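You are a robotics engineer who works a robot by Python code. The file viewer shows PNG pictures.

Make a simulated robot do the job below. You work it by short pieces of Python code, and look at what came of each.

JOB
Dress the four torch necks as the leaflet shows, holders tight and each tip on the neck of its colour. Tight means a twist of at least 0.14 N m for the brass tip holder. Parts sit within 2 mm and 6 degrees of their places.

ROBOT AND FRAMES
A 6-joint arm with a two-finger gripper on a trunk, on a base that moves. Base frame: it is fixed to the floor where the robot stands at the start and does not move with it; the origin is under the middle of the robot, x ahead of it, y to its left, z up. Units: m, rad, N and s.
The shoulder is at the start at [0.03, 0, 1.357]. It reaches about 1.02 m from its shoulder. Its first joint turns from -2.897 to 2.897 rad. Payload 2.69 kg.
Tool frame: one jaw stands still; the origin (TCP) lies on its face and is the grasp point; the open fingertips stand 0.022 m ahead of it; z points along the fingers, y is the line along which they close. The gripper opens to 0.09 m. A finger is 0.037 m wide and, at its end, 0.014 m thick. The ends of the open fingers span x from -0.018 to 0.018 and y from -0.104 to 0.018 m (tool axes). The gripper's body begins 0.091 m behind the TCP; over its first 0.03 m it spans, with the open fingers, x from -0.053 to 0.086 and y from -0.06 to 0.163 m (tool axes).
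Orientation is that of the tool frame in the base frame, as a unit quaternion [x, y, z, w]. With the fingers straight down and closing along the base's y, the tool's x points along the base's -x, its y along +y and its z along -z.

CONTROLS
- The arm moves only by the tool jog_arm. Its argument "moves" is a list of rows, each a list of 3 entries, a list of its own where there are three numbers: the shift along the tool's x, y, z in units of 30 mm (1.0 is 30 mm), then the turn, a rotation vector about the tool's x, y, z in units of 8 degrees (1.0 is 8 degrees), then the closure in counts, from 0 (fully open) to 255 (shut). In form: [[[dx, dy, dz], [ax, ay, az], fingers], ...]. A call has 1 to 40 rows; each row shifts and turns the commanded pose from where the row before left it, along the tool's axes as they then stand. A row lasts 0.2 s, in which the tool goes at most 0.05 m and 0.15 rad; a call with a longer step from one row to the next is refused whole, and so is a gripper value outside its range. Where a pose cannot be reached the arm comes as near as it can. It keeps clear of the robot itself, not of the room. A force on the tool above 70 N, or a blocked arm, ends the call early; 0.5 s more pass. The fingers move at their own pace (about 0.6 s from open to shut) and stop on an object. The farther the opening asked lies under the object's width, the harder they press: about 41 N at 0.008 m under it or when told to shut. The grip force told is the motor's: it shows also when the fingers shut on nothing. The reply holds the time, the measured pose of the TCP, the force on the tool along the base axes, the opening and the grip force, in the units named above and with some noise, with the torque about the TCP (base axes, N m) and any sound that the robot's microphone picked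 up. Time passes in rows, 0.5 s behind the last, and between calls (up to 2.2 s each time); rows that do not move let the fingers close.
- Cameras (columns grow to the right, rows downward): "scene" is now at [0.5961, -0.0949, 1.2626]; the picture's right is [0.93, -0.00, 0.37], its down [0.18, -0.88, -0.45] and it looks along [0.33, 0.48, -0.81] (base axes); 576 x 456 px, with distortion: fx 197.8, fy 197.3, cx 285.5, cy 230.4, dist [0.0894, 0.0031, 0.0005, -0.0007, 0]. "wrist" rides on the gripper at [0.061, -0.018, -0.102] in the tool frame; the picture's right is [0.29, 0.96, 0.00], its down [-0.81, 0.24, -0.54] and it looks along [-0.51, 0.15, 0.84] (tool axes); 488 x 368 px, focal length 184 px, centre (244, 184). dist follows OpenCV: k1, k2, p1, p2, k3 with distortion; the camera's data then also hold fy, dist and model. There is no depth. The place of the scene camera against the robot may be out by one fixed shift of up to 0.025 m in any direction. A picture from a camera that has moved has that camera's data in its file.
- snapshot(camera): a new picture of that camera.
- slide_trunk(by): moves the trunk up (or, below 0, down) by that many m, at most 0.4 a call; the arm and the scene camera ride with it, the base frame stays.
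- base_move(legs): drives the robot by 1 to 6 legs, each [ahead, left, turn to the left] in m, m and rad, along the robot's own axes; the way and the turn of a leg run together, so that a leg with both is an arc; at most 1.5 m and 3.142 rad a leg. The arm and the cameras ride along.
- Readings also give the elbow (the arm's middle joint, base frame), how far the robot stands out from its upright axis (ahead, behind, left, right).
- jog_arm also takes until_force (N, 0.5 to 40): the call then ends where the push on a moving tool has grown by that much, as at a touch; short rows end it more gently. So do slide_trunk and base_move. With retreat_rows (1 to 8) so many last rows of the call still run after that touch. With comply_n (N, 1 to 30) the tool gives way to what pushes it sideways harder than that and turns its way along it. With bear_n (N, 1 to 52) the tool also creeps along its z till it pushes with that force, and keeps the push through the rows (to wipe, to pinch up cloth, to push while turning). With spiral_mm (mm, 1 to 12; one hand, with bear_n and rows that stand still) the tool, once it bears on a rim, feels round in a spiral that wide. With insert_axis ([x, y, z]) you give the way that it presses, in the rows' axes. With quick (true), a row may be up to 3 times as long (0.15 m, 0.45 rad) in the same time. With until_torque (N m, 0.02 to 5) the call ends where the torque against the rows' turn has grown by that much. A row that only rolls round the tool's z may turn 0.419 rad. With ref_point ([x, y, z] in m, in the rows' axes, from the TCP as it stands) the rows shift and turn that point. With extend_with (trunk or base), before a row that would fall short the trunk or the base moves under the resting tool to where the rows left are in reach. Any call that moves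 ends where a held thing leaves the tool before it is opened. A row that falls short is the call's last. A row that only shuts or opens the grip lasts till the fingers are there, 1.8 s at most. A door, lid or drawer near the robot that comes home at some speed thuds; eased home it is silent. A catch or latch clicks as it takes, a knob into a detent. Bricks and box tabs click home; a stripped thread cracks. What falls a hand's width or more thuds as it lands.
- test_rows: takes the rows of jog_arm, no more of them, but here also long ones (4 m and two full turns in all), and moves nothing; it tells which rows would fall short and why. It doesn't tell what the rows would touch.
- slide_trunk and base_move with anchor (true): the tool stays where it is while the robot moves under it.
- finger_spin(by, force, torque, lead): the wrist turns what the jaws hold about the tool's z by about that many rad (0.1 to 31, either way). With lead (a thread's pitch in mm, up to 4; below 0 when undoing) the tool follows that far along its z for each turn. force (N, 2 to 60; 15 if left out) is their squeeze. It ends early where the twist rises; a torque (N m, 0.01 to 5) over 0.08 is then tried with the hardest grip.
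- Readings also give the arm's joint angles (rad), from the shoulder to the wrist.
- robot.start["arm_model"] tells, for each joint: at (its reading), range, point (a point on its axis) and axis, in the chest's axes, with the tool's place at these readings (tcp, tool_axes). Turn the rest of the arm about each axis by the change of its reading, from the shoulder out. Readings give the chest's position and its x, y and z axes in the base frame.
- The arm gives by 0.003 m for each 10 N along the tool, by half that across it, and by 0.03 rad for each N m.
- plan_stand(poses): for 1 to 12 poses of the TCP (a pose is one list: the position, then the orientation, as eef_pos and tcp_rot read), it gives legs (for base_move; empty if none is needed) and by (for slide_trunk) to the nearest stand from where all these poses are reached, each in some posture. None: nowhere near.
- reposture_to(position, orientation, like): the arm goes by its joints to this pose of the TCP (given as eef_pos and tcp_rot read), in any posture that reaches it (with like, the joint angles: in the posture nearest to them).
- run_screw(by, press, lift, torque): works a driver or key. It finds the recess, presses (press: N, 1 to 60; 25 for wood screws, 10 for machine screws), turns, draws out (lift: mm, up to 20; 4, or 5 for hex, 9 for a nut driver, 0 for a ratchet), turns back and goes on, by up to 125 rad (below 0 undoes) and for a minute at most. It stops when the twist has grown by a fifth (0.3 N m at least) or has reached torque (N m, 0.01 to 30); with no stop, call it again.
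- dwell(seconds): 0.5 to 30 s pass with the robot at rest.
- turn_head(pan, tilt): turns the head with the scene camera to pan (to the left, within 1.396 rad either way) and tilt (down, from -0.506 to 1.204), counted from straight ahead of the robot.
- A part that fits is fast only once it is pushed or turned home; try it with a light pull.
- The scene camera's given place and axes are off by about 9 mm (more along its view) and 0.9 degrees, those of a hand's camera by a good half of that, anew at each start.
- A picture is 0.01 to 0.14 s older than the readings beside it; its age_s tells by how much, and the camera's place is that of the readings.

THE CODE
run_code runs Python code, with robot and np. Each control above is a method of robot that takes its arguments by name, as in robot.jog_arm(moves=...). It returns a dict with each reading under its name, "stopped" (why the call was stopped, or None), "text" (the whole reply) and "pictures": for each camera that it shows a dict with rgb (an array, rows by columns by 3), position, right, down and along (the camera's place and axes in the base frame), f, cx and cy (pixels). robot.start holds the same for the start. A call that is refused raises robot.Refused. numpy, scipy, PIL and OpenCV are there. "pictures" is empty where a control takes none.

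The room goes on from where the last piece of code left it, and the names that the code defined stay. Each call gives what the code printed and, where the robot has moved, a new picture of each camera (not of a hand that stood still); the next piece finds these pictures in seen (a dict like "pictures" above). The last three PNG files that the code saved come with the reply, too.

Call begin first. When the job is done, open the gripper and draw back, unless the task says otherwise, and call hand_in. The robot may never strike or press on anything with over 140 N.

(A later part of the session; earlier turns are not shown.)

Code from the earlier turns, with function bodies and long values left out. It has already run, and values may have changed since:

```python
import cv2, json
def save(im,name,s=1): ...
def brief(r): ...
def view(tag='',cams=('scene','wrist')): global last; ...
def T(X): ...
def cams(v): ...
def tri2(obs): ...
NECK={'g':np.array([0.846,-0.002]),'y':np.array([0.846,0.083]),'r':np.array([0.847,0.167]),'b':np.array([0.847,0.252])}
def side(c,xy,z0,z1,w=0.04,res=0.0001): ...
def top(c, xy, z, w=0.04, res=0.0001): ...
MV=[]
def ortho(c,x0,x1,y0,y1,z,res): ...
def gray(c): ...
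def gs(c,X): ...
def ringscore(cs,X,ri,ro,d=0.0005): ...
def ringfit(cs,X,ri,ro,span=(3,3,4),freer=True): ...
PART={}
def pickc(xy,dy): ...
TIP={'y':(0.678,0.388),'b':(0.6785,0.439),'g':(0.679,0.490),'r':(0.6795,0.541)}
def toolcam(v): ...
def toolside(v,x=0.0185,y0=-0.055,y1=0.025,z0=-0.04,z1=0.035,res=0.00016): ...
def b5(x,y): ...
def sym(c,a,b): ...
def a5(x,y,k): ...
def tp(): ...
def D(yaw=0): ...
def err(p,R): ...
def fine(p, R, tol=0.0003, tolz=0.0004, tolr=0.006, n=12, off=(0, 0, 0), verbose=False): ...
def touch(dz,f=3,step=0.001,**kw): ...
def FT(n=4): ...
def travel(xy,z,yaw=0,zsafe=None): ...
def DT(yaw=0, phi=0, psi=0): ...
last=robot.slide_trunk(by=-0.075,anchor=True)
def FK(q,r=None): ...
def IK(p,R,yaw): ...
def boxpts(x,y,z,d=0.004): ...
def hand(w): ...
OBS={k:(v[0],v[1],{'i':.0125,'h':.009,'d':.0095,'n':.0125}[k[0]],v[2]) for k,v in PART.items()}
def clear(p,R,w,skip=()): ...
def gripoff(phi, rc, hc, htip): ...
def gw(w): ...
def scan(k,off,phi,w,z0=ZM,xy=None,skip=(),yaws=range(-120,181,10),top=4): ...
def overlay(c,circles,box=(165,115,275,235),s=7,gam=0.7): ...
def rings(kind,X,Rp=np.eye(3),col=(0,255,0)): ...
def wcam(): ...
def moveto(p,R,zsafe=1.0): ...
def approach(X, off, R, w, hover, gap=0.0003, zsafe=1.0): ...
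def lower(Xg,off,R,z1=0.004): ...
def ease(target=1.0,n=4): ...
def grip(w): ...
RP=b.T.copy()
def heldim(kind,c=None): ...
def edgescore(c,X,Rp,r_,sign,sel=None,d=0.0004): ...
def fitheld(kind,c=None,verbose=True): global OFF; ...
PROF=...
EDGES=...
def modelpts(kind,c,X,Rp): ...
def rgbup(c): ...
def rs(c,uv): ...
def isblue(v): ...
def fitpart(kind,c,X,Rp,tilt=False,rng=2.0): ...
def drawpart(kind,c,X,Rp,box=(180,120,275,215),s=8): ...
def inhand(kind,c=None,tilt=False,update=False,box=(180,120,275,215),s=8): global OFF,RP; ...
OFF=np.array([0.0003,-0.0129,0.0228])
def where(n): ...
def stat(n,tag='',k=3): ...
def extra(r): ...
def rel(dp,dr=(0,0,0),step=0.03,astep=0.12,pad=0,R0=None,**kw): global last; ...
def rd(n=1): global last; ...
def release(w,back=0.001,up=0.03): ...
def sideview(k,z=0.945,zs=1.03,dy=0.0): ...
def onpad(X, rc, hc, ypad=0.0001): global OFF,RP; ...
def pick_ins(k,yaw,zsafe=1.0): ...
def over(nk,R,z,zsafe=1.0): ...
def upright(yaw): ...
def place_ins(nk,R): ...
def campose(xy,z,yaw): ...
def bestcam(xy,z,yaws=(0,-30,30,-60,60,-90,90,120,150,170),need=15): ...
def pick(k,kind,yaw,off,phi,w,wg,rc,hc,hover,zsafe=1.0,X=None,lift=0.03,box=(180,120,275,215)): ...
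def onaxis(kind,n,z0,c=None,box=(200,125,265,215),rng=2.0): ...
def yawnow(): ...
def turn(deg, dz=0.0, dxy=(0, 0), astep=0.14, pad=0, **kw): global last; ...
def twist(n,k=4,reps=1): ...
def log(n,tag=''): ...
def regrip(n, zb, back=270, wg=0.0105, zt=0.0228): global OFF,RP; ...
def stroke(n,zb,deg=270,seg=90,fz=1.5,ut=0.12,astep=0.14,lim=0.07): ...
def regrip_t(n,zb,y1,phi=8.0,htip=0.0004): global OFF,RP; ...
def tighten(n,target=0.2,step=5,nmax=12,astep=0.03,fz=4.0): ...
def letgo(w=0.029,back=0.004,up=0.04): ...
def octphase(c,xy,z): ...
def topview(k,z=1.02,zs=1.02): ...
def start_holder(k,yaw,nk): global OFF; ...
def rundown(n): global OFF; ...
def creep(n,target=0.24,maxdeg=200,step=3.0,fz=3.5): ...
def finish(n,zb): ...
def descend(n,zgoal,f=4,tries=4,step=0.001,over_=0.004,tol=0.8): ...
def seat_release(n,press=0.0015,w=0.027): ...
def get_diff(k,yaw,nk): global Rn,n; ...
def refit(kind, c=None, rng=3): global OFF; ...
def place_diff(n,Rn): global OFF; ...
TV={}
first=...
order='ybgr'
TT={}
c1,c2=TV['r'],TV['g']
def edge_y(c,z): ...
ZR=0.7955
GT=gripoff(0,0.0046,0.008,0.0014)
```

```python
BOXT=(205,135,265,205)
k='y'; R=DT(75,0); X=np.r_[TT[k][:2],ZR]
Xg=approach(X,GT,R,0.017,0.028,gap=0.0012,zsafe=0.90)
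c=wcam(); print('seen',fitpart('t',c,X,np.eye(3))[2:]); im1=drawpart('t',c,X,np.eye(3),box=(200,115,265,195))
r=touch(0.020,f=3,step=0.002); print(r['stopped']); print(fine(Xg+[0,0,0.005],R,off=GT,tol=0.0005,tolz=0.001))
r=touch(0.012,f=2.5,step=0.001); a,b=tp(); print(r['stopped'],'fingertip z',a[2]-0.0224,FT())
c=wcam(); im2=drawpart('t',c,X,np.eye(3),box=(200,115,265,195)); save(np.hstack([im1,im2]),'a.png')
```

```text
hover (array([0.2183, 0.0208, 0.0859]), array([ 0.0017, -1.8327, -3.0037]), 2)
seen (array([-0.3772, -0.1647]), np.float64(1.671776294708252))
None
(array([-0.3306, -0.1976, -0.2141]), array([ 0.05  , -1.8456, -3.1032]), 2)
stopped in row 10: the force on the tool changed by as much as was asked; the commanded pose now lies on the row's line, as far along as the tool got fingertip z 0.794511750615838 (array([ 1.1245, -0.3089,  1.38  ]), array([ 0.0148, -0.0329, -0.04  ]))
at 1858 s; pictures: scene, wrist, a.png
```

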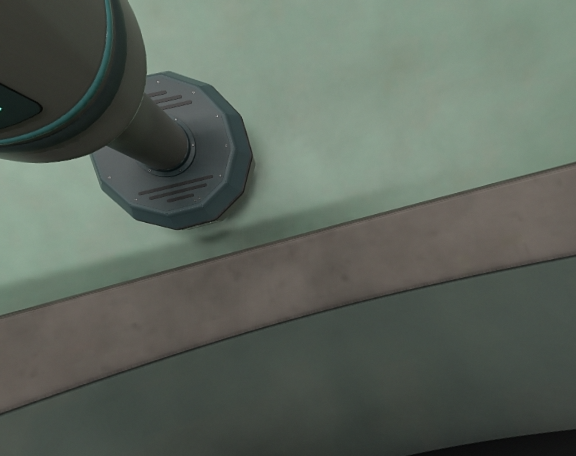

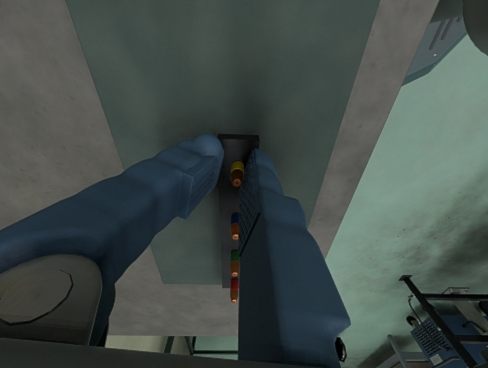

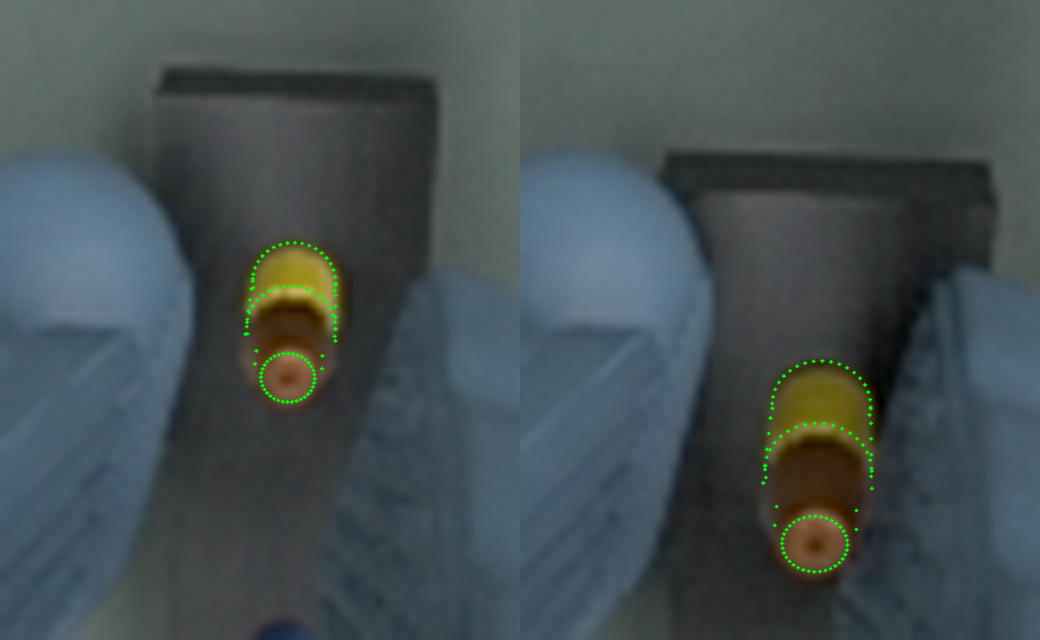

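```python
ZR=0.7945
PROF['t']=[(0,.0195,0,.0046),(.0195,.0255,0,.0033)]; EDGES['t']=[(.0255,.0026),(.0133,.0046),(0,.0046)]
GT=gripoff(0,0.0046,0.008,0.0016)
X=np.r_[TT[k][:2],ZR]; u_=R[:,1]*[1,1,0]
rel([0,0,0.002]); print(fine(X+u_*0.0002,R,off=GT,tol=0.0003,tolz=0.0004,tolr=0.008,n=8))
def grip_tip(k,X):
    grip(0.0048); onpad(X,0.0046,0.008); OBS.pop('t'+k,None); im1=inhand('t',tilt=True,box=BOXT)
    r=rel([0,0,0.02],step=0.0015,until_force=6); print(r['stopped'],brief(r))
    im2=inhand('t',tilt=True,box=BOXT); return [im1,im2]
L=grip_tip(k,X); save(np.hstack(L),'a.png')
```

```text
(array([-0.0389, -0.2334, -0.22  ]), array([ 0.0146, -1.7844, -3.0037]), 3)
grip t=1860.9 p=[0.5991, 0.4962, 0.8192] q=[-0.673, 0.74, -0.001, -0.001] F=[0.33, 0.19, 0.07] T=[0.0, 0.02, -0.02] w=0.0076 gf=12.8 stop=None
slid 0.65 OFF [ 0.2378 -4.5185 23.8495]
in hand [-1.2466 -4.1278 23.8391] change [-1.4843  0.3907 -0.0104] axis [ 0.0312  0.0191 -0.9993] score 1.17
None t=1864.1 p=[0.5998, 0.4961, 0.8382] q=[-0.673, 0.74, -0.001, -0.001] F=[-0.1, 1.5, -0.4] T=[0.01, -0.03, 0.03] w=0.0086 gf=11.9 stop=None
in hand [-1.2291 -3.9073 23.8383] change [-1.4668  0.6112 -0.0112] axis [ 0.0349  0.0172 -0.9992] score 1.07
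at 1864 s; pictures: scene, wrist, a.png
```

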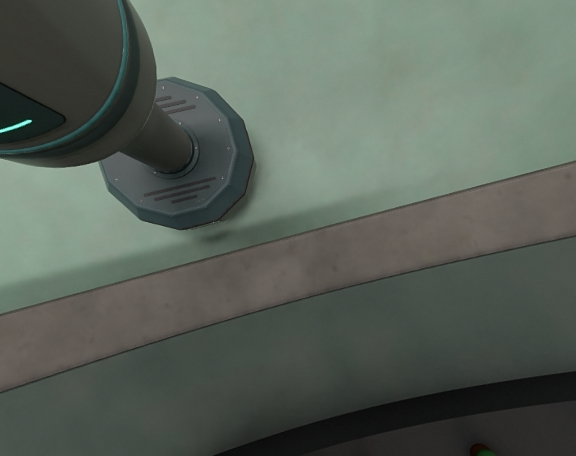

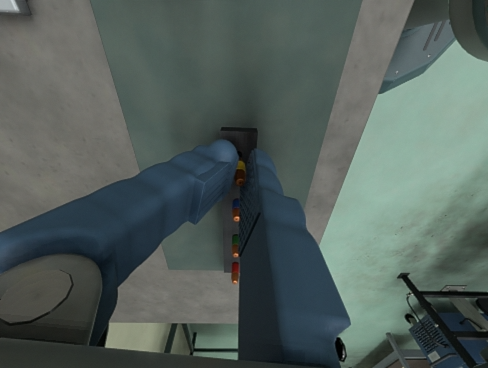

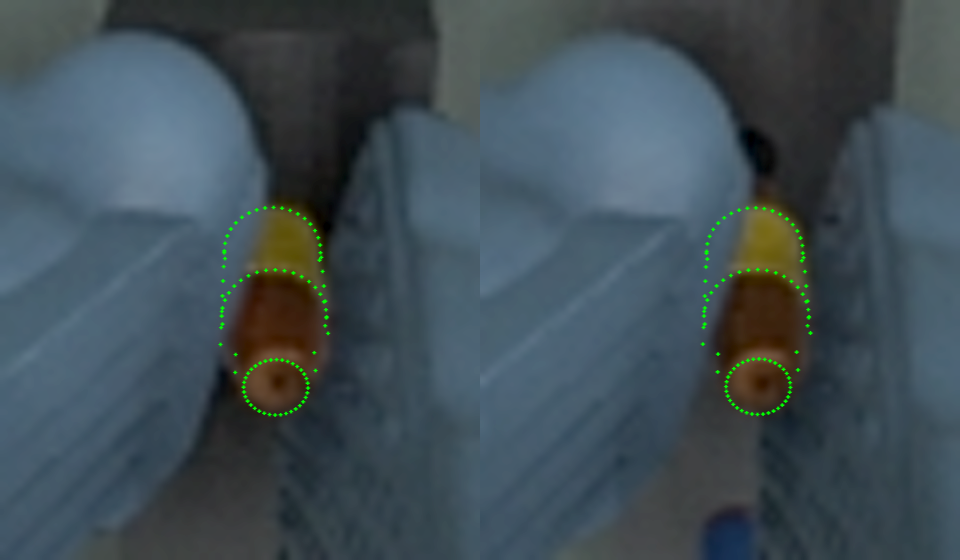

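```python
n=NECK['y']; Rn=upright(0); over('y',Rn,0.985,zsafe=1.04)
c=wcam(); B=(222,150,256,196)
im1=drawpart('t',c,c.tp+c.tR@OFF,c.tR@RP,box=B,s=20)
def axisdraw(im,c,X,Rp,B,s,hs):
    for h in hs:
        a=(c.proj(X+Rp[:,2]*h)-B[:2]+.5)*s-.5; cv2.drawMarker(im,(int(a[0]),int(a[1])),(255,0,255),0,9,1)
    return im
axisdraw(im1,c,c.tp+c.tR@OFF,c.tR@RP,B,20,(-0.009,0,0.0255))
raw=cv2.resize(c.rgb[B[1]:B[3],B[0]:B[2]],None,fx=20,fy=20,interpolation=cv2.INTER_CUBIC); raw=(255*np.clip(raw/200.,0,1)**.6).astype(np.uint8)
save(np.hstack([im1,raw]),'a.png'); print(brief(last))
```

```text
t=1870.9 p=[0.8205, 0.2228, 1.008] q=[-0.083, 0.997, 0.0, -0.002] F=[0.3, 0.4, -0.8] T=[-0.03, 0.01, 0.03] w=0.0076 gf=11.3 stop=None
at 1871 s; pictures: scene, wrist, a.png
```

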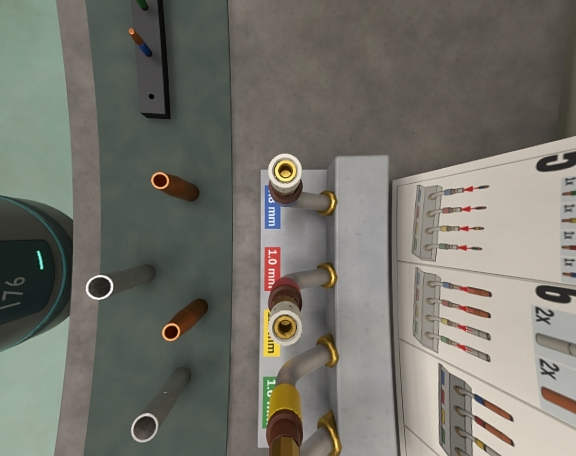

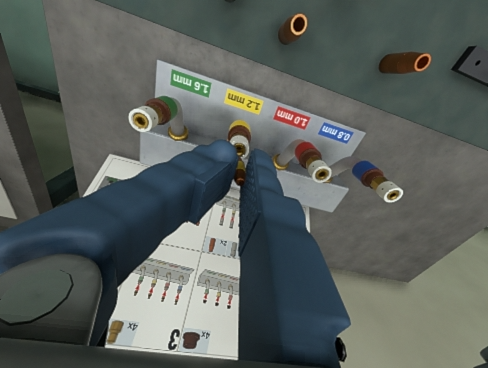

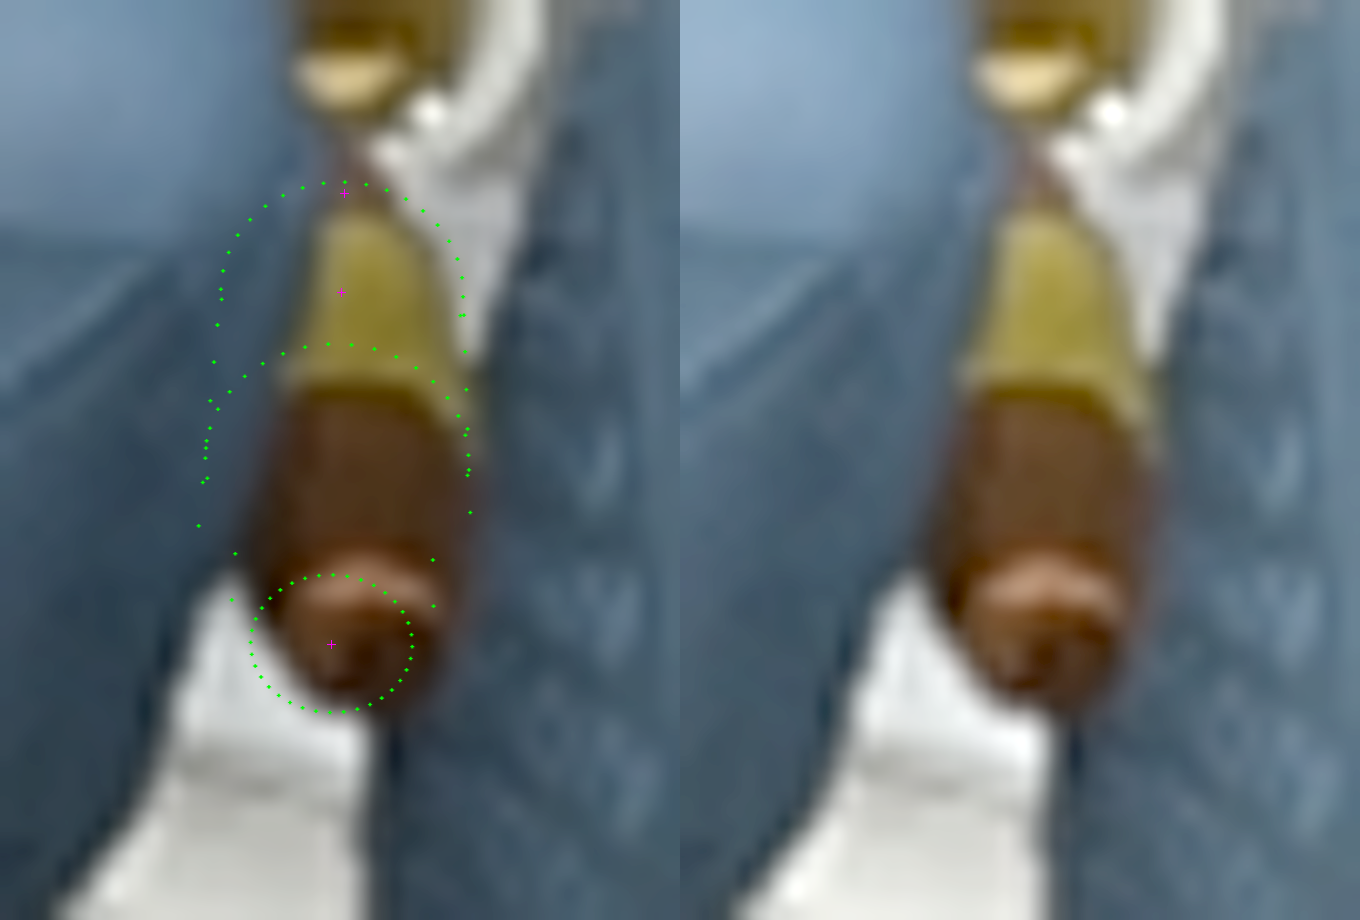

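```python
def settilt(deg,yshoulder):
    global RP,OFF
    ax=np.array([0,np.sin(np.radians(deg)),-np.cos(np.radians(deg))]); e1=np.array([1.,0,0]); RP=np.c_[e1,np.cross(ax,e1),ax]; OFF[1]=yshoulder
settilt(4.0,-0.00535)
def tipim(c=None,B=(222,150,256,196)):
    c=wcam() if c is None else c
    return axisdraw(drawpart('t',c,c.tp+c.tR@OFF,c.tR@RP,box=B,s=16),c,c.tp+c.tR@OFF,c.tR@RP,B,16,(-0.009,0,0.0255))
im0=tipim(c)
Rn=upright(0); ZT=0.9545
print(fine(np.r_[n,ZT+0.0135],Rn,off=OFF,tol=0.0002,tolz=0.0008,tolr=0.006))
im1=tipim()
r=touch(0.017,f=3,step=0.001); stat(n,'in'); im2=tipim(); save(np.hstack([im0,im1,im2]),'a.png')
```

```text
(array([-0.354 , -0.645 ,  0.3007]), array([ 0.6556, -0.5534,  3.9458]), 12)
in [  0.06   0.16 961.15] F [-0.1 -0.9  0.4] T [ 0.    0.03 -0.01] w 0.0075 11.3
at 1882 s; pictures: scene, wrist, a.png
```

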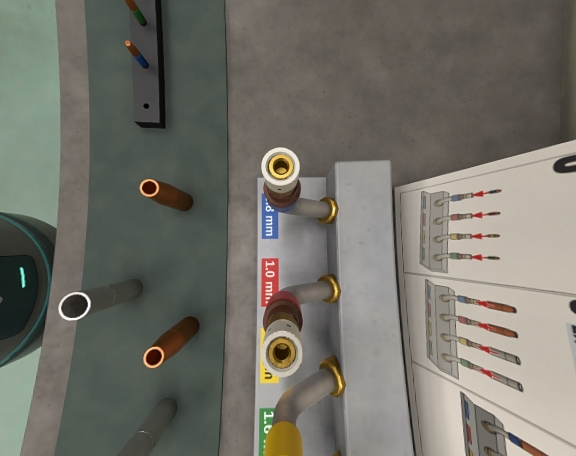

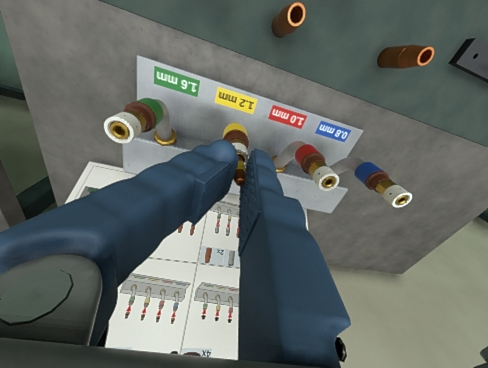

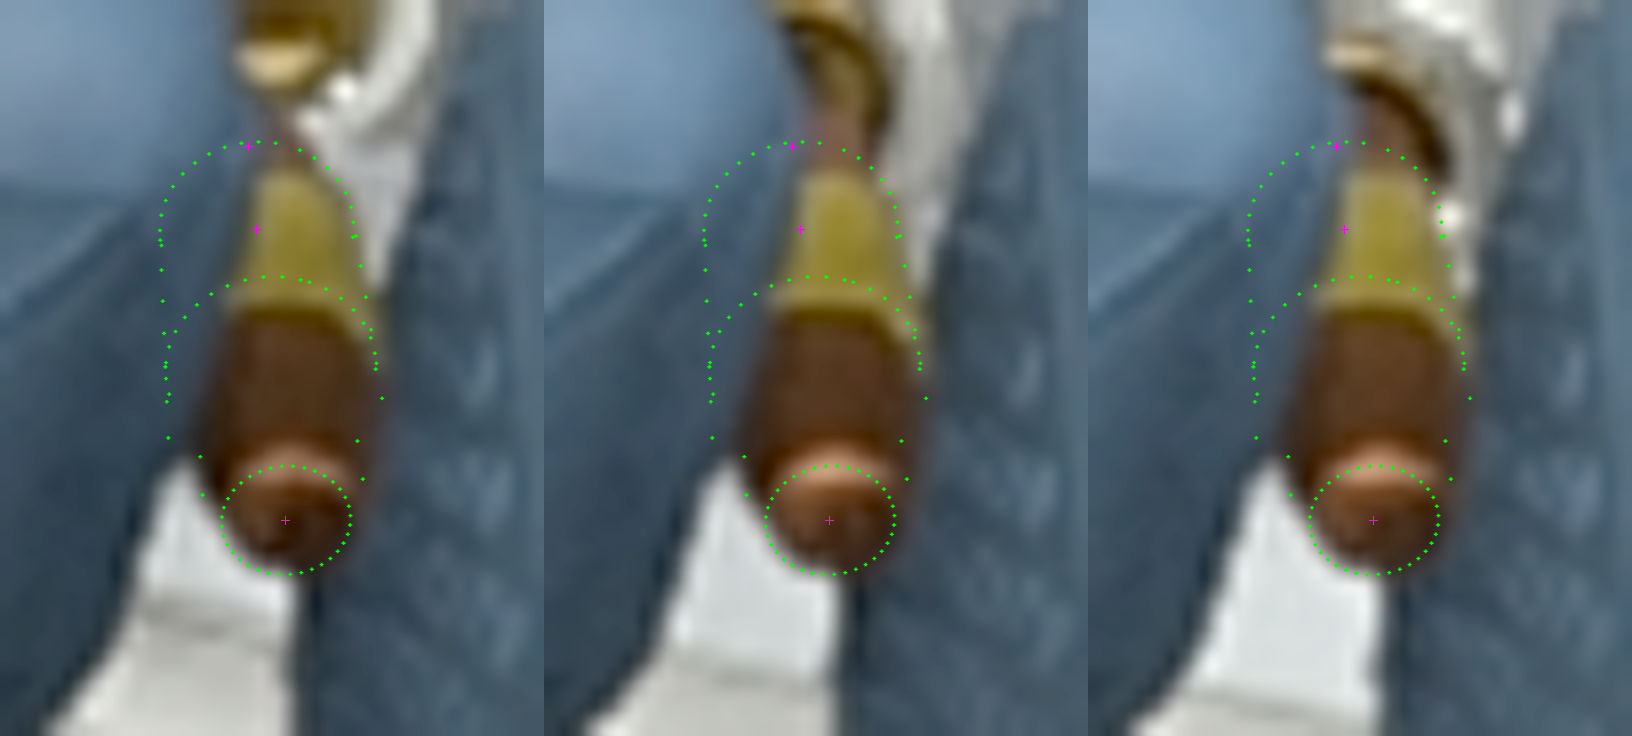

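```python
print(descend(n,ZT,f=4,tries=3,tol=0.8)); save(tipim(),'a.png')
```

```text
down [ -0.21  -0.14 953.81] F [-0.2 -0.5  1. ] T [-0.05 -0.    0.  ] w 0.0075 12.7 
True
at 1885 s; pictures: scene, wrist, a.png
```

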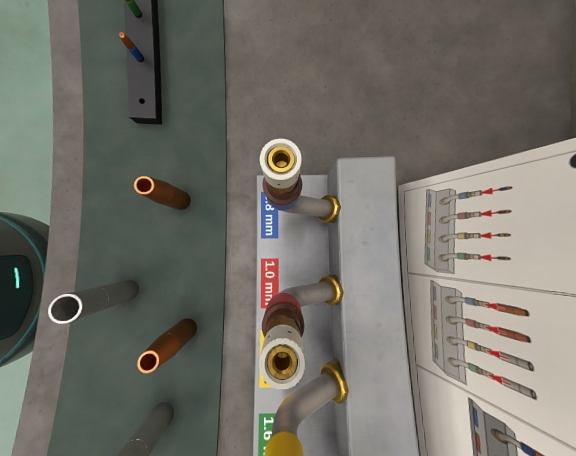

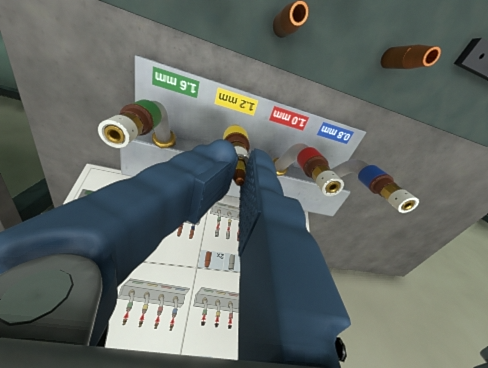

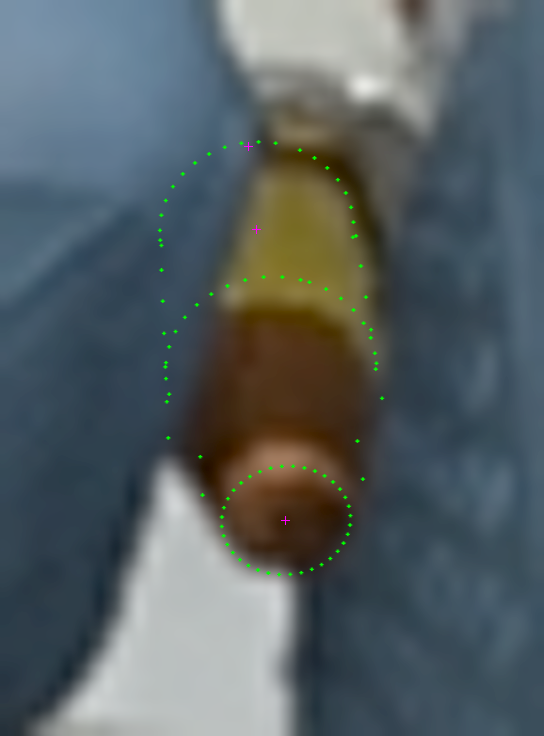

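```python
rel([0,0,-0.0025],step=0.001,pad=1); stat(n,'press')
ease(0.5); stat(n,'eased')
for i in range(3):
    r=rel([0,0,0.0006],pad=0); print('  moving F',T(r['contact_force']).round(1)); stat(n,'pull')
r=touch(0.006,f=5,step=0.001); stat(n,'back')
rel([0,0,-0.002],step=0.001,pad=1); stat(n,'press')
```

```text
press [ -0.12  -0.04 953.79] F [-0.5  0.1  5.1] T [-0.04  0.02  0.02] w 0.0075 13.2 
eased [  0.1   -0.33 953.8 ] F [0.5 0.3 1.1] T [0.   0.   0.02] w 0.0075 12.6 
  moving F [-0.4  0.4  1.2]
pull [  0.1   -0.33 953.81] F [0.3 0.4 1.1] T [0.01 0.01 0.01] w 0.0075 12.6 
  moving F [-0.1 -1.6 -0.4]
pull [  0.1   -0.1  954.23] F [-0.5 -1.4 -0.4] T [-0.02  0.03 -0.01] w 0.0075 12.7 
  moving F [ 0.7 -0.5 -0.4]
pull [  0.18  -0.34 954.9 ] F [-0.1 -0.1 -0.3] T [-0.02  0.01  0.06] w 0.0075 13.0 
back [  0.27  -0.55 953.79] F [0.2 0.8 1.4] T [ 0.02 -0.01  0.01] w 0.0075 12.9 
press [  0.24  -0.58 953.77] F [-0.3  0.9  5.1] T [-0.04 -0.   -0.01] w 0.0075 12.8
at 1897 s; pictures: scene, wrist
```

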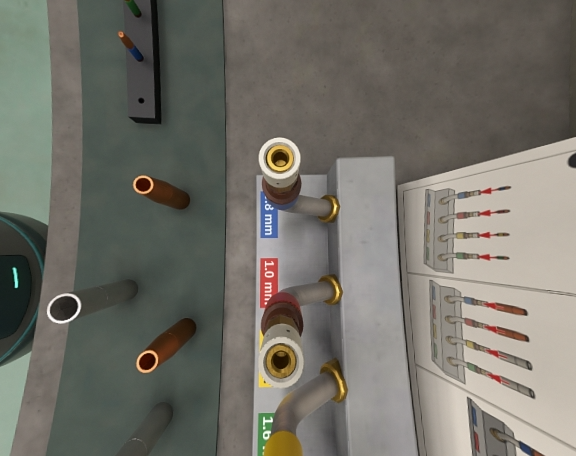

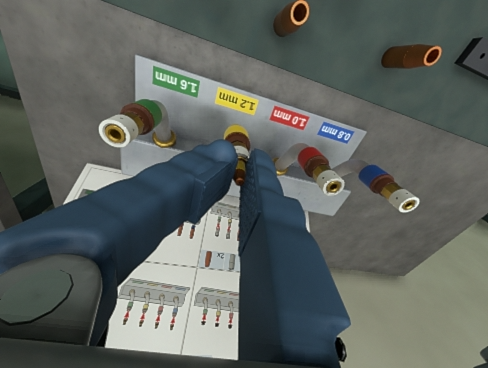

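```python
letgo(w=0.018,back=0.003,up=0.035); OBS['Ny']=(n[0],n[1],.0125,.981)
c=sideview('y',z=0.945,zs=1.04); save(side(c,n,0.930,0.990,w=0.04,res=0.00006),'a.png')
```

```text
released None t=1902.7 p=[0.8204, 0.2242, 1.0133] q=[-0.08, 0.996, 0.034, -0.003] F=[0.4, -0.3, 0.6] T=[0.0, 0.0, 0.03] w=0.0176 gf=0.0 stop=None
at 1908 s; pictures: scene, wrist, a.png
```

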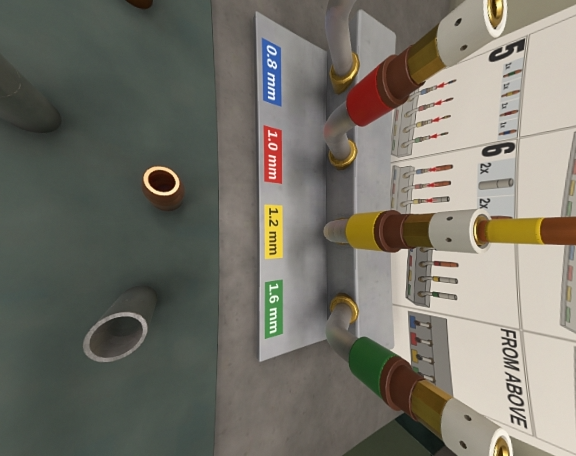

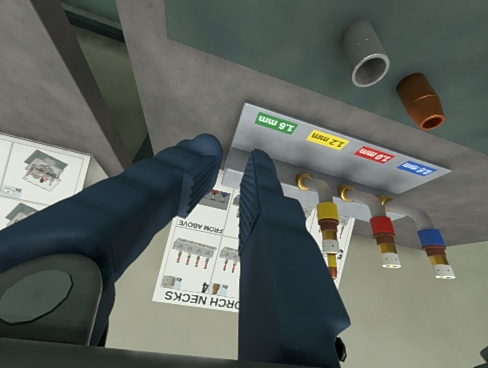

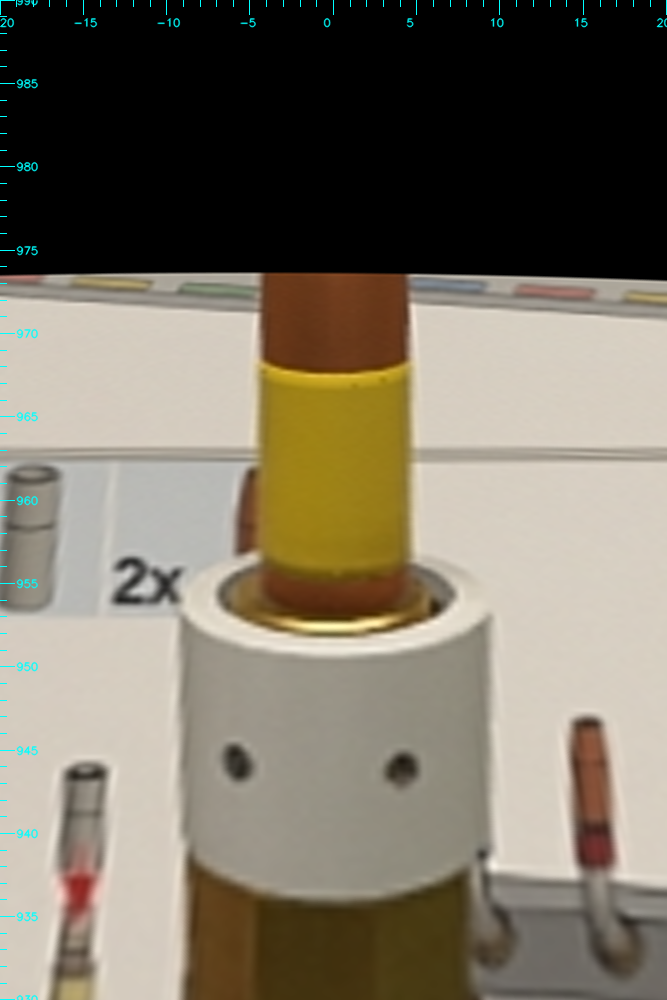

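```python
def get_tip(k):
    global n,Rn
    R=DT(75,0); X=np.r_[TT[k][:2],ZR]; u_=R[:,1]*[1,1,0]
    Xg=approach(X,GT,R,0.017,0.028,gap=0.0012,zsafe=1.05)
    c=wcam(); print('seen',fitpart('t',c,X,np.eye(3))[2:])
    r=touch(0.023,f=4,step=0.002)
    if r['stopped']: print('stopped',FT(),tp()[0])
    print(fine(Xg+[0,0,0.002],R,off=GT,tol=0.0004,tolz=0.001))
    print(fine(X+u_*0.0003,R,off=GT,tol=0.00035,tolz=0.0004,tolr=0.008,n=8))
    L=grip_tip(k,X); OFF[2]-=0.0005; settilt(4.0,-0.00535)
    n=NECK[k]; Rn=upright(0); over(k,Rn,0.988,zsafe=1.05); print(brief(last))
    return tipim()
im=get_tip('b'); save(im,'a.png')
```

```text
hover (array([ 0.2496, -0.0385, -0.5274]), array([-1.6505, -2.1414, -1.6938]), 1)
seen (array([-0.1462, -0.2889]), np.float64(1.0742194652557373))
(array([ 0.1317,  0.3392, -0.9845]), array([-1.8734, -2.4531, -1.1911]), 1)
(array([-0.1926,  0.2186,  0.2209]), array([-1.8322, -2.5107, -1.0918]), 8)
grip t=1926.7 p=[0.5916, 0.5448, 0.819] q=[-0.673, 0.74, 0.001, -0.002] F=[0.47, -0.01, 1.44] T=[0.0, 0.01, 0.02] w=0.0073 gf=31.0 stop=None
slid 0.99 OFF [-0.2543 -4.5311 24.1602]
in hand [-0.6015 -4.0761 24.1608] change [-0.3472  0.455   0.0006] axis [ 0.0105  0.0072 -0.9999] score 0.60
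None t=1930.0 p=[0.5919, 0.5445, 0.8383] q=[-0.673, 0.74, 0.001, -0.001] F=[-1.0, 0.6, -1.3] T=[0.0, 0.0, -0.02] w=0.0073 gf=31.1 stop=None
in hand [ 0.9069 -3.3043 24.1618] change [1.1612 1.2268 0.0015] axis [-0.0198 -0.0086 -0.9998] score 0.67
t=1936.0 p=[0.7945, 0.3905, 1.0111] q=[-0.083, 0.996, 0.036, -0.002] F=[0.2, -0.4, -0.9] T=[0.04, 0.03, 0.03] w=0.0073 gf=31.0 stop=None
at 1936 s; pictures: scene, wrist, a.png
```

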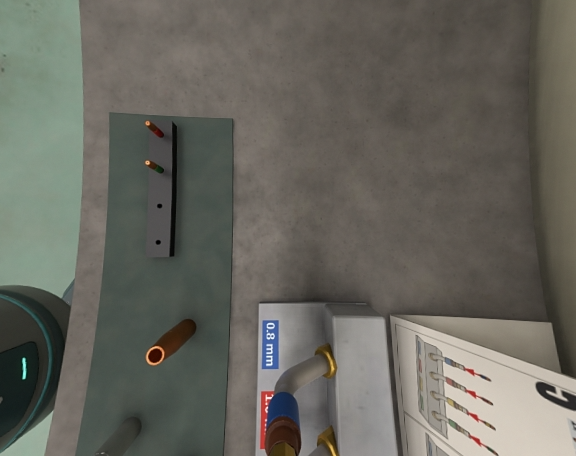

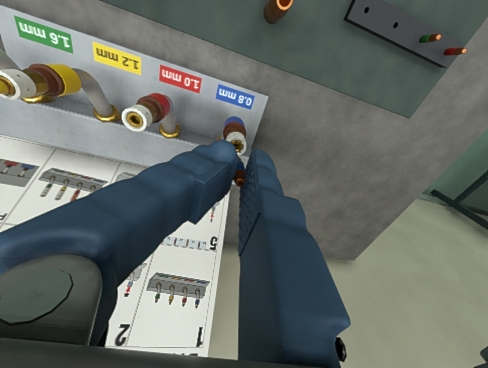

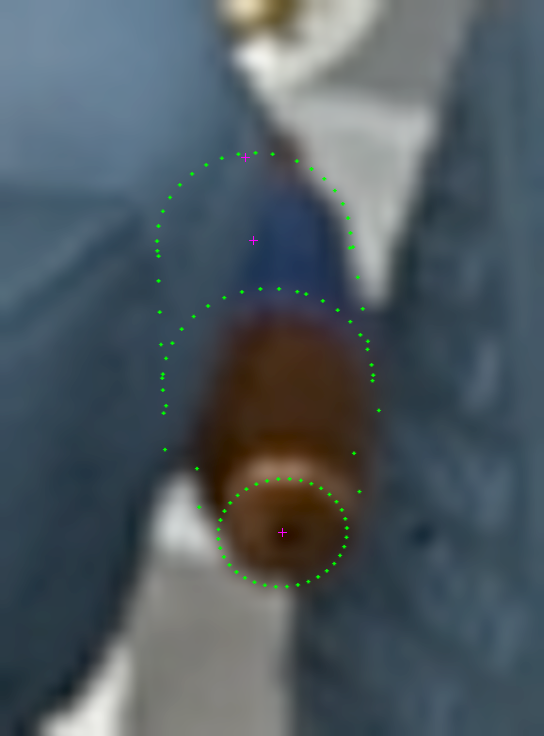

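```python
def place_tip(k):
    n=NECK[k]; Rn=upright(0)
    print(fine(np.r_[n,ZT+0.0135],Rn,off=OFF,tol=0.0003,tolz=0.0008,tolr=0.006))
    ok=descend(n,ZT,f=4,tries=3,tol=0.8); im=tipim(); save(im,'b.png')
    if not ok: raise RuntimeError('not down')
    rel([0,0,-0.002],step=0.001,pad=1); stat(n,'press')
    letgo(w=0.018,back=0.003,up=0.035); OBS['N'+k]=(n[0],n[1],.0125,.981)
settilt(4.8,-0.00555); place_tip('b')
save(get_tip('r'),'a.png')
```

```text
(array([ 0.0559,  0.1284, -0.0066]), array([ 0.2041,  3.101 , -0.1048]), 6)
down [  0.09  -0.44 954.14] F [-0.1 -1.1  1.2] T [-0.06  0.02  0.02] w 0.0073 31.5 
press [  0.12  -0.35 954.19] F [-0.7 -1.2  4.8] T [-0.05  0.03  0.  ] w 0.0073 30.9 
released None t=1953.5 p=[0.7928, 0.3917, 1.0139] q=[-0.082, 0.996, 0.041, -0.002] F=[-0.4, -0.4, 0.6] T=[-0.02, 0.02, -0.04] w=0.0184 gf=0.0 stop=None
hover (array([ 1.0167, -0.7021,  0.4427]), array([ 2.8698,  1.2321, -1.7021]), 12)
seen (array([-0.0018, -0.1475]), np.float64(1.5068362951278687))
(array([-0.0024, -0.1417,  0.0612]), array([ 2.7427,  1.1064, -1.8014]), 2)
(array([-0.0439, -0.3058,  0.0379]), array([ 2.6876,  1.3228, -1.6023]), 5)
grip t=1974.2 p=[0.5771, 0.6442, 0.8194] q=[-0.672, 0.74, -0.002, 0.0] F=[0.57, -0.15, -0.17] T=[0.02, 0.02, 0.0] w=0.008 gf=12.9 stop=None
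slid 0.91 OFF [ 0.406  -4.4902 23.475 ]
in hand [-0.5301 -4.6303 23.4718] change [-0.9362 -0.1401 -0.0031] axis [ 0.0035 -0.0016 -1.    ] score 0.87
None t=1977.4 p=[0.5764, 0.6452, 0.8386] q=[-0.672, 0.74, -0.002, 0.0] F=[-0.5, -0.6, 0.2] T=[0.0, 0.04, 0.01] w=0.0077 gf=12.3 stop=None
in hand [-0.7346 -4.3274 23.4535] change [-1.1407  0.1627 -0.0214] axis [ 0.0499  0.0084 -0.9987] score 1.06
t=1984.7 p=[0.8076, 0.3051, 1.0107] q=[-0.084, 0.996, 0.035, -0.003] F=[-0.8, -1.1, 0.1] T=[0.01, -0.01, 0.01] w=0.0077 gf=11.0 stop=None
at 1985 s; pictures: scene, wrist, b.png, a.png
```

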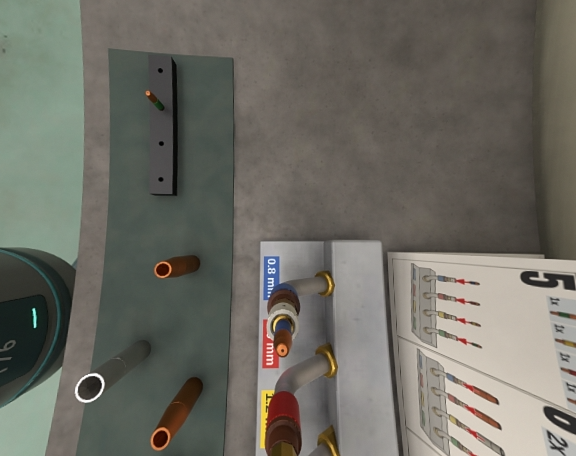

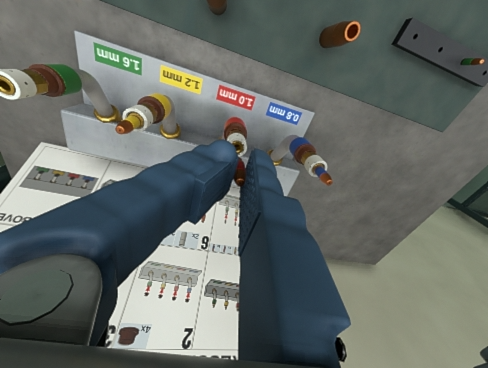

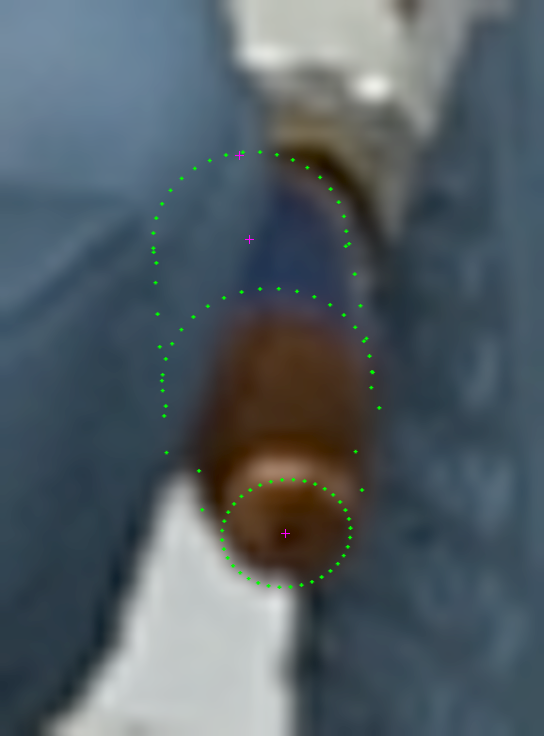

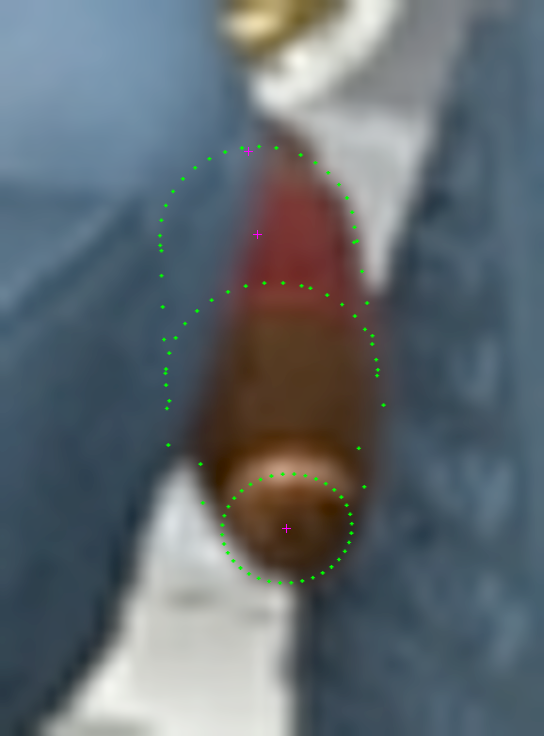

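```python
settilt(3.7,-0.00525); place_tip('r')
save(get_tip('g'),'a.png')
```

```text
(array([-0.1846,  0.0108,  0.4362]), array([-1.2477,  1.9644,  3.5372]), 6)
down [  0.18  -0.53 954.17] F [-0.   0.5  1.1] T [ 0.02  0.04 -0.04] w 0.0077 11.1 
press [ -0.06  -0.61 954.17] F [-0.6  1.5  4.6] T [0.01 0.01 0.02] w 0.008 11.3 
released None t=2000.7 p=[0.8072, 0.3079, 1.0138] q=[-0.08, 0.996, 0.033, -0.002] F=[0.0, 0.2, 0.2] T=[-0.01, -0.01, -0.01] w=0.0177 gf=0.0 stop=None
hover (array([ 0.0105, -0.1654,  0.0553]), array([-1.9446, -0.1819, -2.6934]), 2)
seen (array([-0.2553, -0.1975]), np.float64(1.41004478931427))
(array([-0.0515,  0.0496,  0.772 ]), array([-1.7788, -0.371 , -2.8026]), 2)
(array([ 0.0803,  0.3336, -0.0507]), array([-1.9317, -0.1334, -2.8024]), 7)
grip t=2018.1 p=[0.5853, 0.5951, 0.8202] q=[-0.673, 0.74, 0.001, -0.001] F=[0.43, 0.0, 0.02] T=[0.02, 0.01, 0.0] w=0.0077 gf=15.3 stop=None
slid 1.07 OFF [-0.2306 -4.5141 24.1147]
in hand [-1.9933 -4.5089 24.1012] change [-1.7627  0.0052 -0.0134] axis [ 0.0387  0.015  -0.9991] score 0.90
None t=2021.4 p=[0.5857, 0.5947, 0.8384] q=[-0.673, 0.74, 0.001, -0.001] F=[-0.1, 0.4, -0.5] T=[0.0, 0.03, 0.01] w=0.0077 gf=15.5 stop=None
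in hand [-0.9034 -5.3998 24.0829] change [-0.6728 -0.8856 -0.0318] axis [ 0.0209  0.0608 -0.9979] score 0.95
t=2029.7 p=[0.8344, 0.1375, 1.0112] q=[-0.084, 0.996, 0.034, -0.001] F=[0.4, -0.6, 0.1] T=[-0.01, -0.02, -0.01] w=0.0077 gf=15.7 stop=None
at 2030 s; pictures: scene, wrist, b.png, a.png
```

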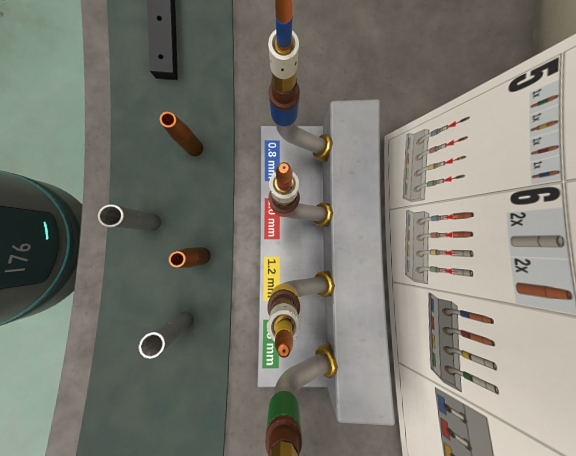

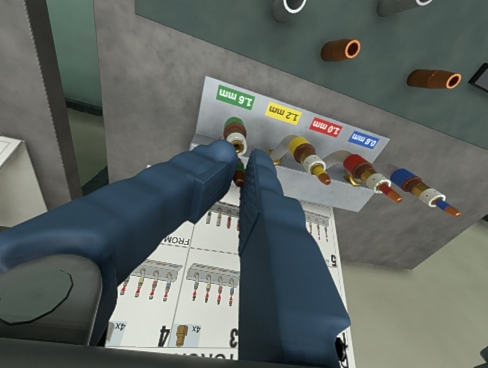

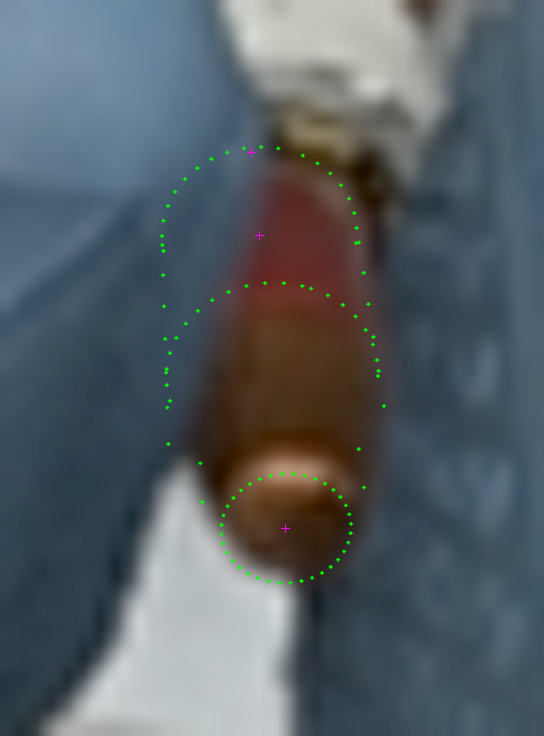

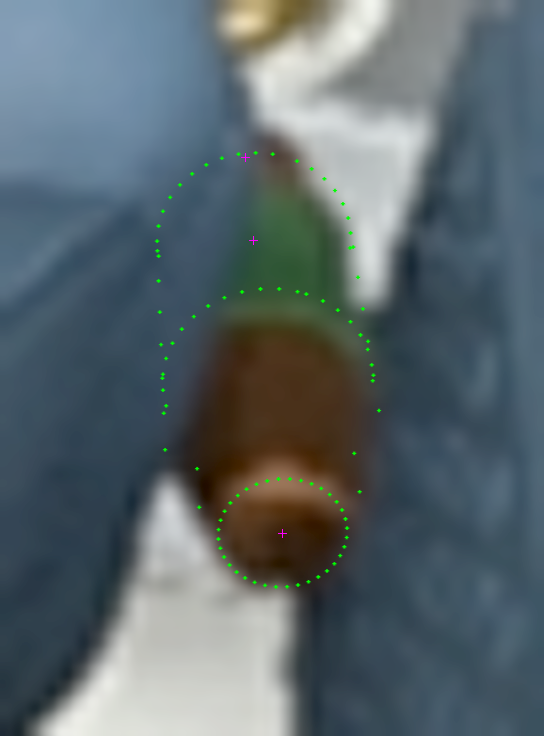

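```python
settilt(4.3,-0.0056); OFF[2]-=0.0004; place_tip('g')
TSV={k:sideview(k,z=0.968,zs=1.05) for k in 'gyrb'}
save(np.hstack([side(TSV[k],NECK[k],0.895,0.990) for k in 'bryg']),'a.png')
```

```text
(array([0.2146, 0.1127, 0.0268]), array([ 2.0908, -0.763 , -3.8014]), 5)
down [ -0.1   -0.21 961.47] F [-0.3 -1.3  1.1] T [-0.06 -0.01  0.03] w 0.0077 15.6 
down [ -0.58  -0.2  961.43] F [ 0.1 -1.1  1.2] T [-0.05  0.02 -0.01] w 0.0077 15.6 
down [ -0.38  -0.15 954.15] F [ 0.1 -0.9  1.1] T [-0.04 -0.   -0.03] w 0.0077 15.6 
press [ -0.3   -0.12 954.07] F [-0.2 -0.9  5.3] T [-0.06 -0.01  0.02] w 0.0077 15.5 
released None t=2048.4 p=[0.8337, 0.1418, 1.0125] q=[-0.08, 0.996, 0.037, -0.005] F=[-0.1, -0.7, 0.1] T=[0.0, -0.01, 0.0] w=0.0175 gf=0.0 stop=None
at 2058 s; pictures: scene, wrist, b.png, a.png
```

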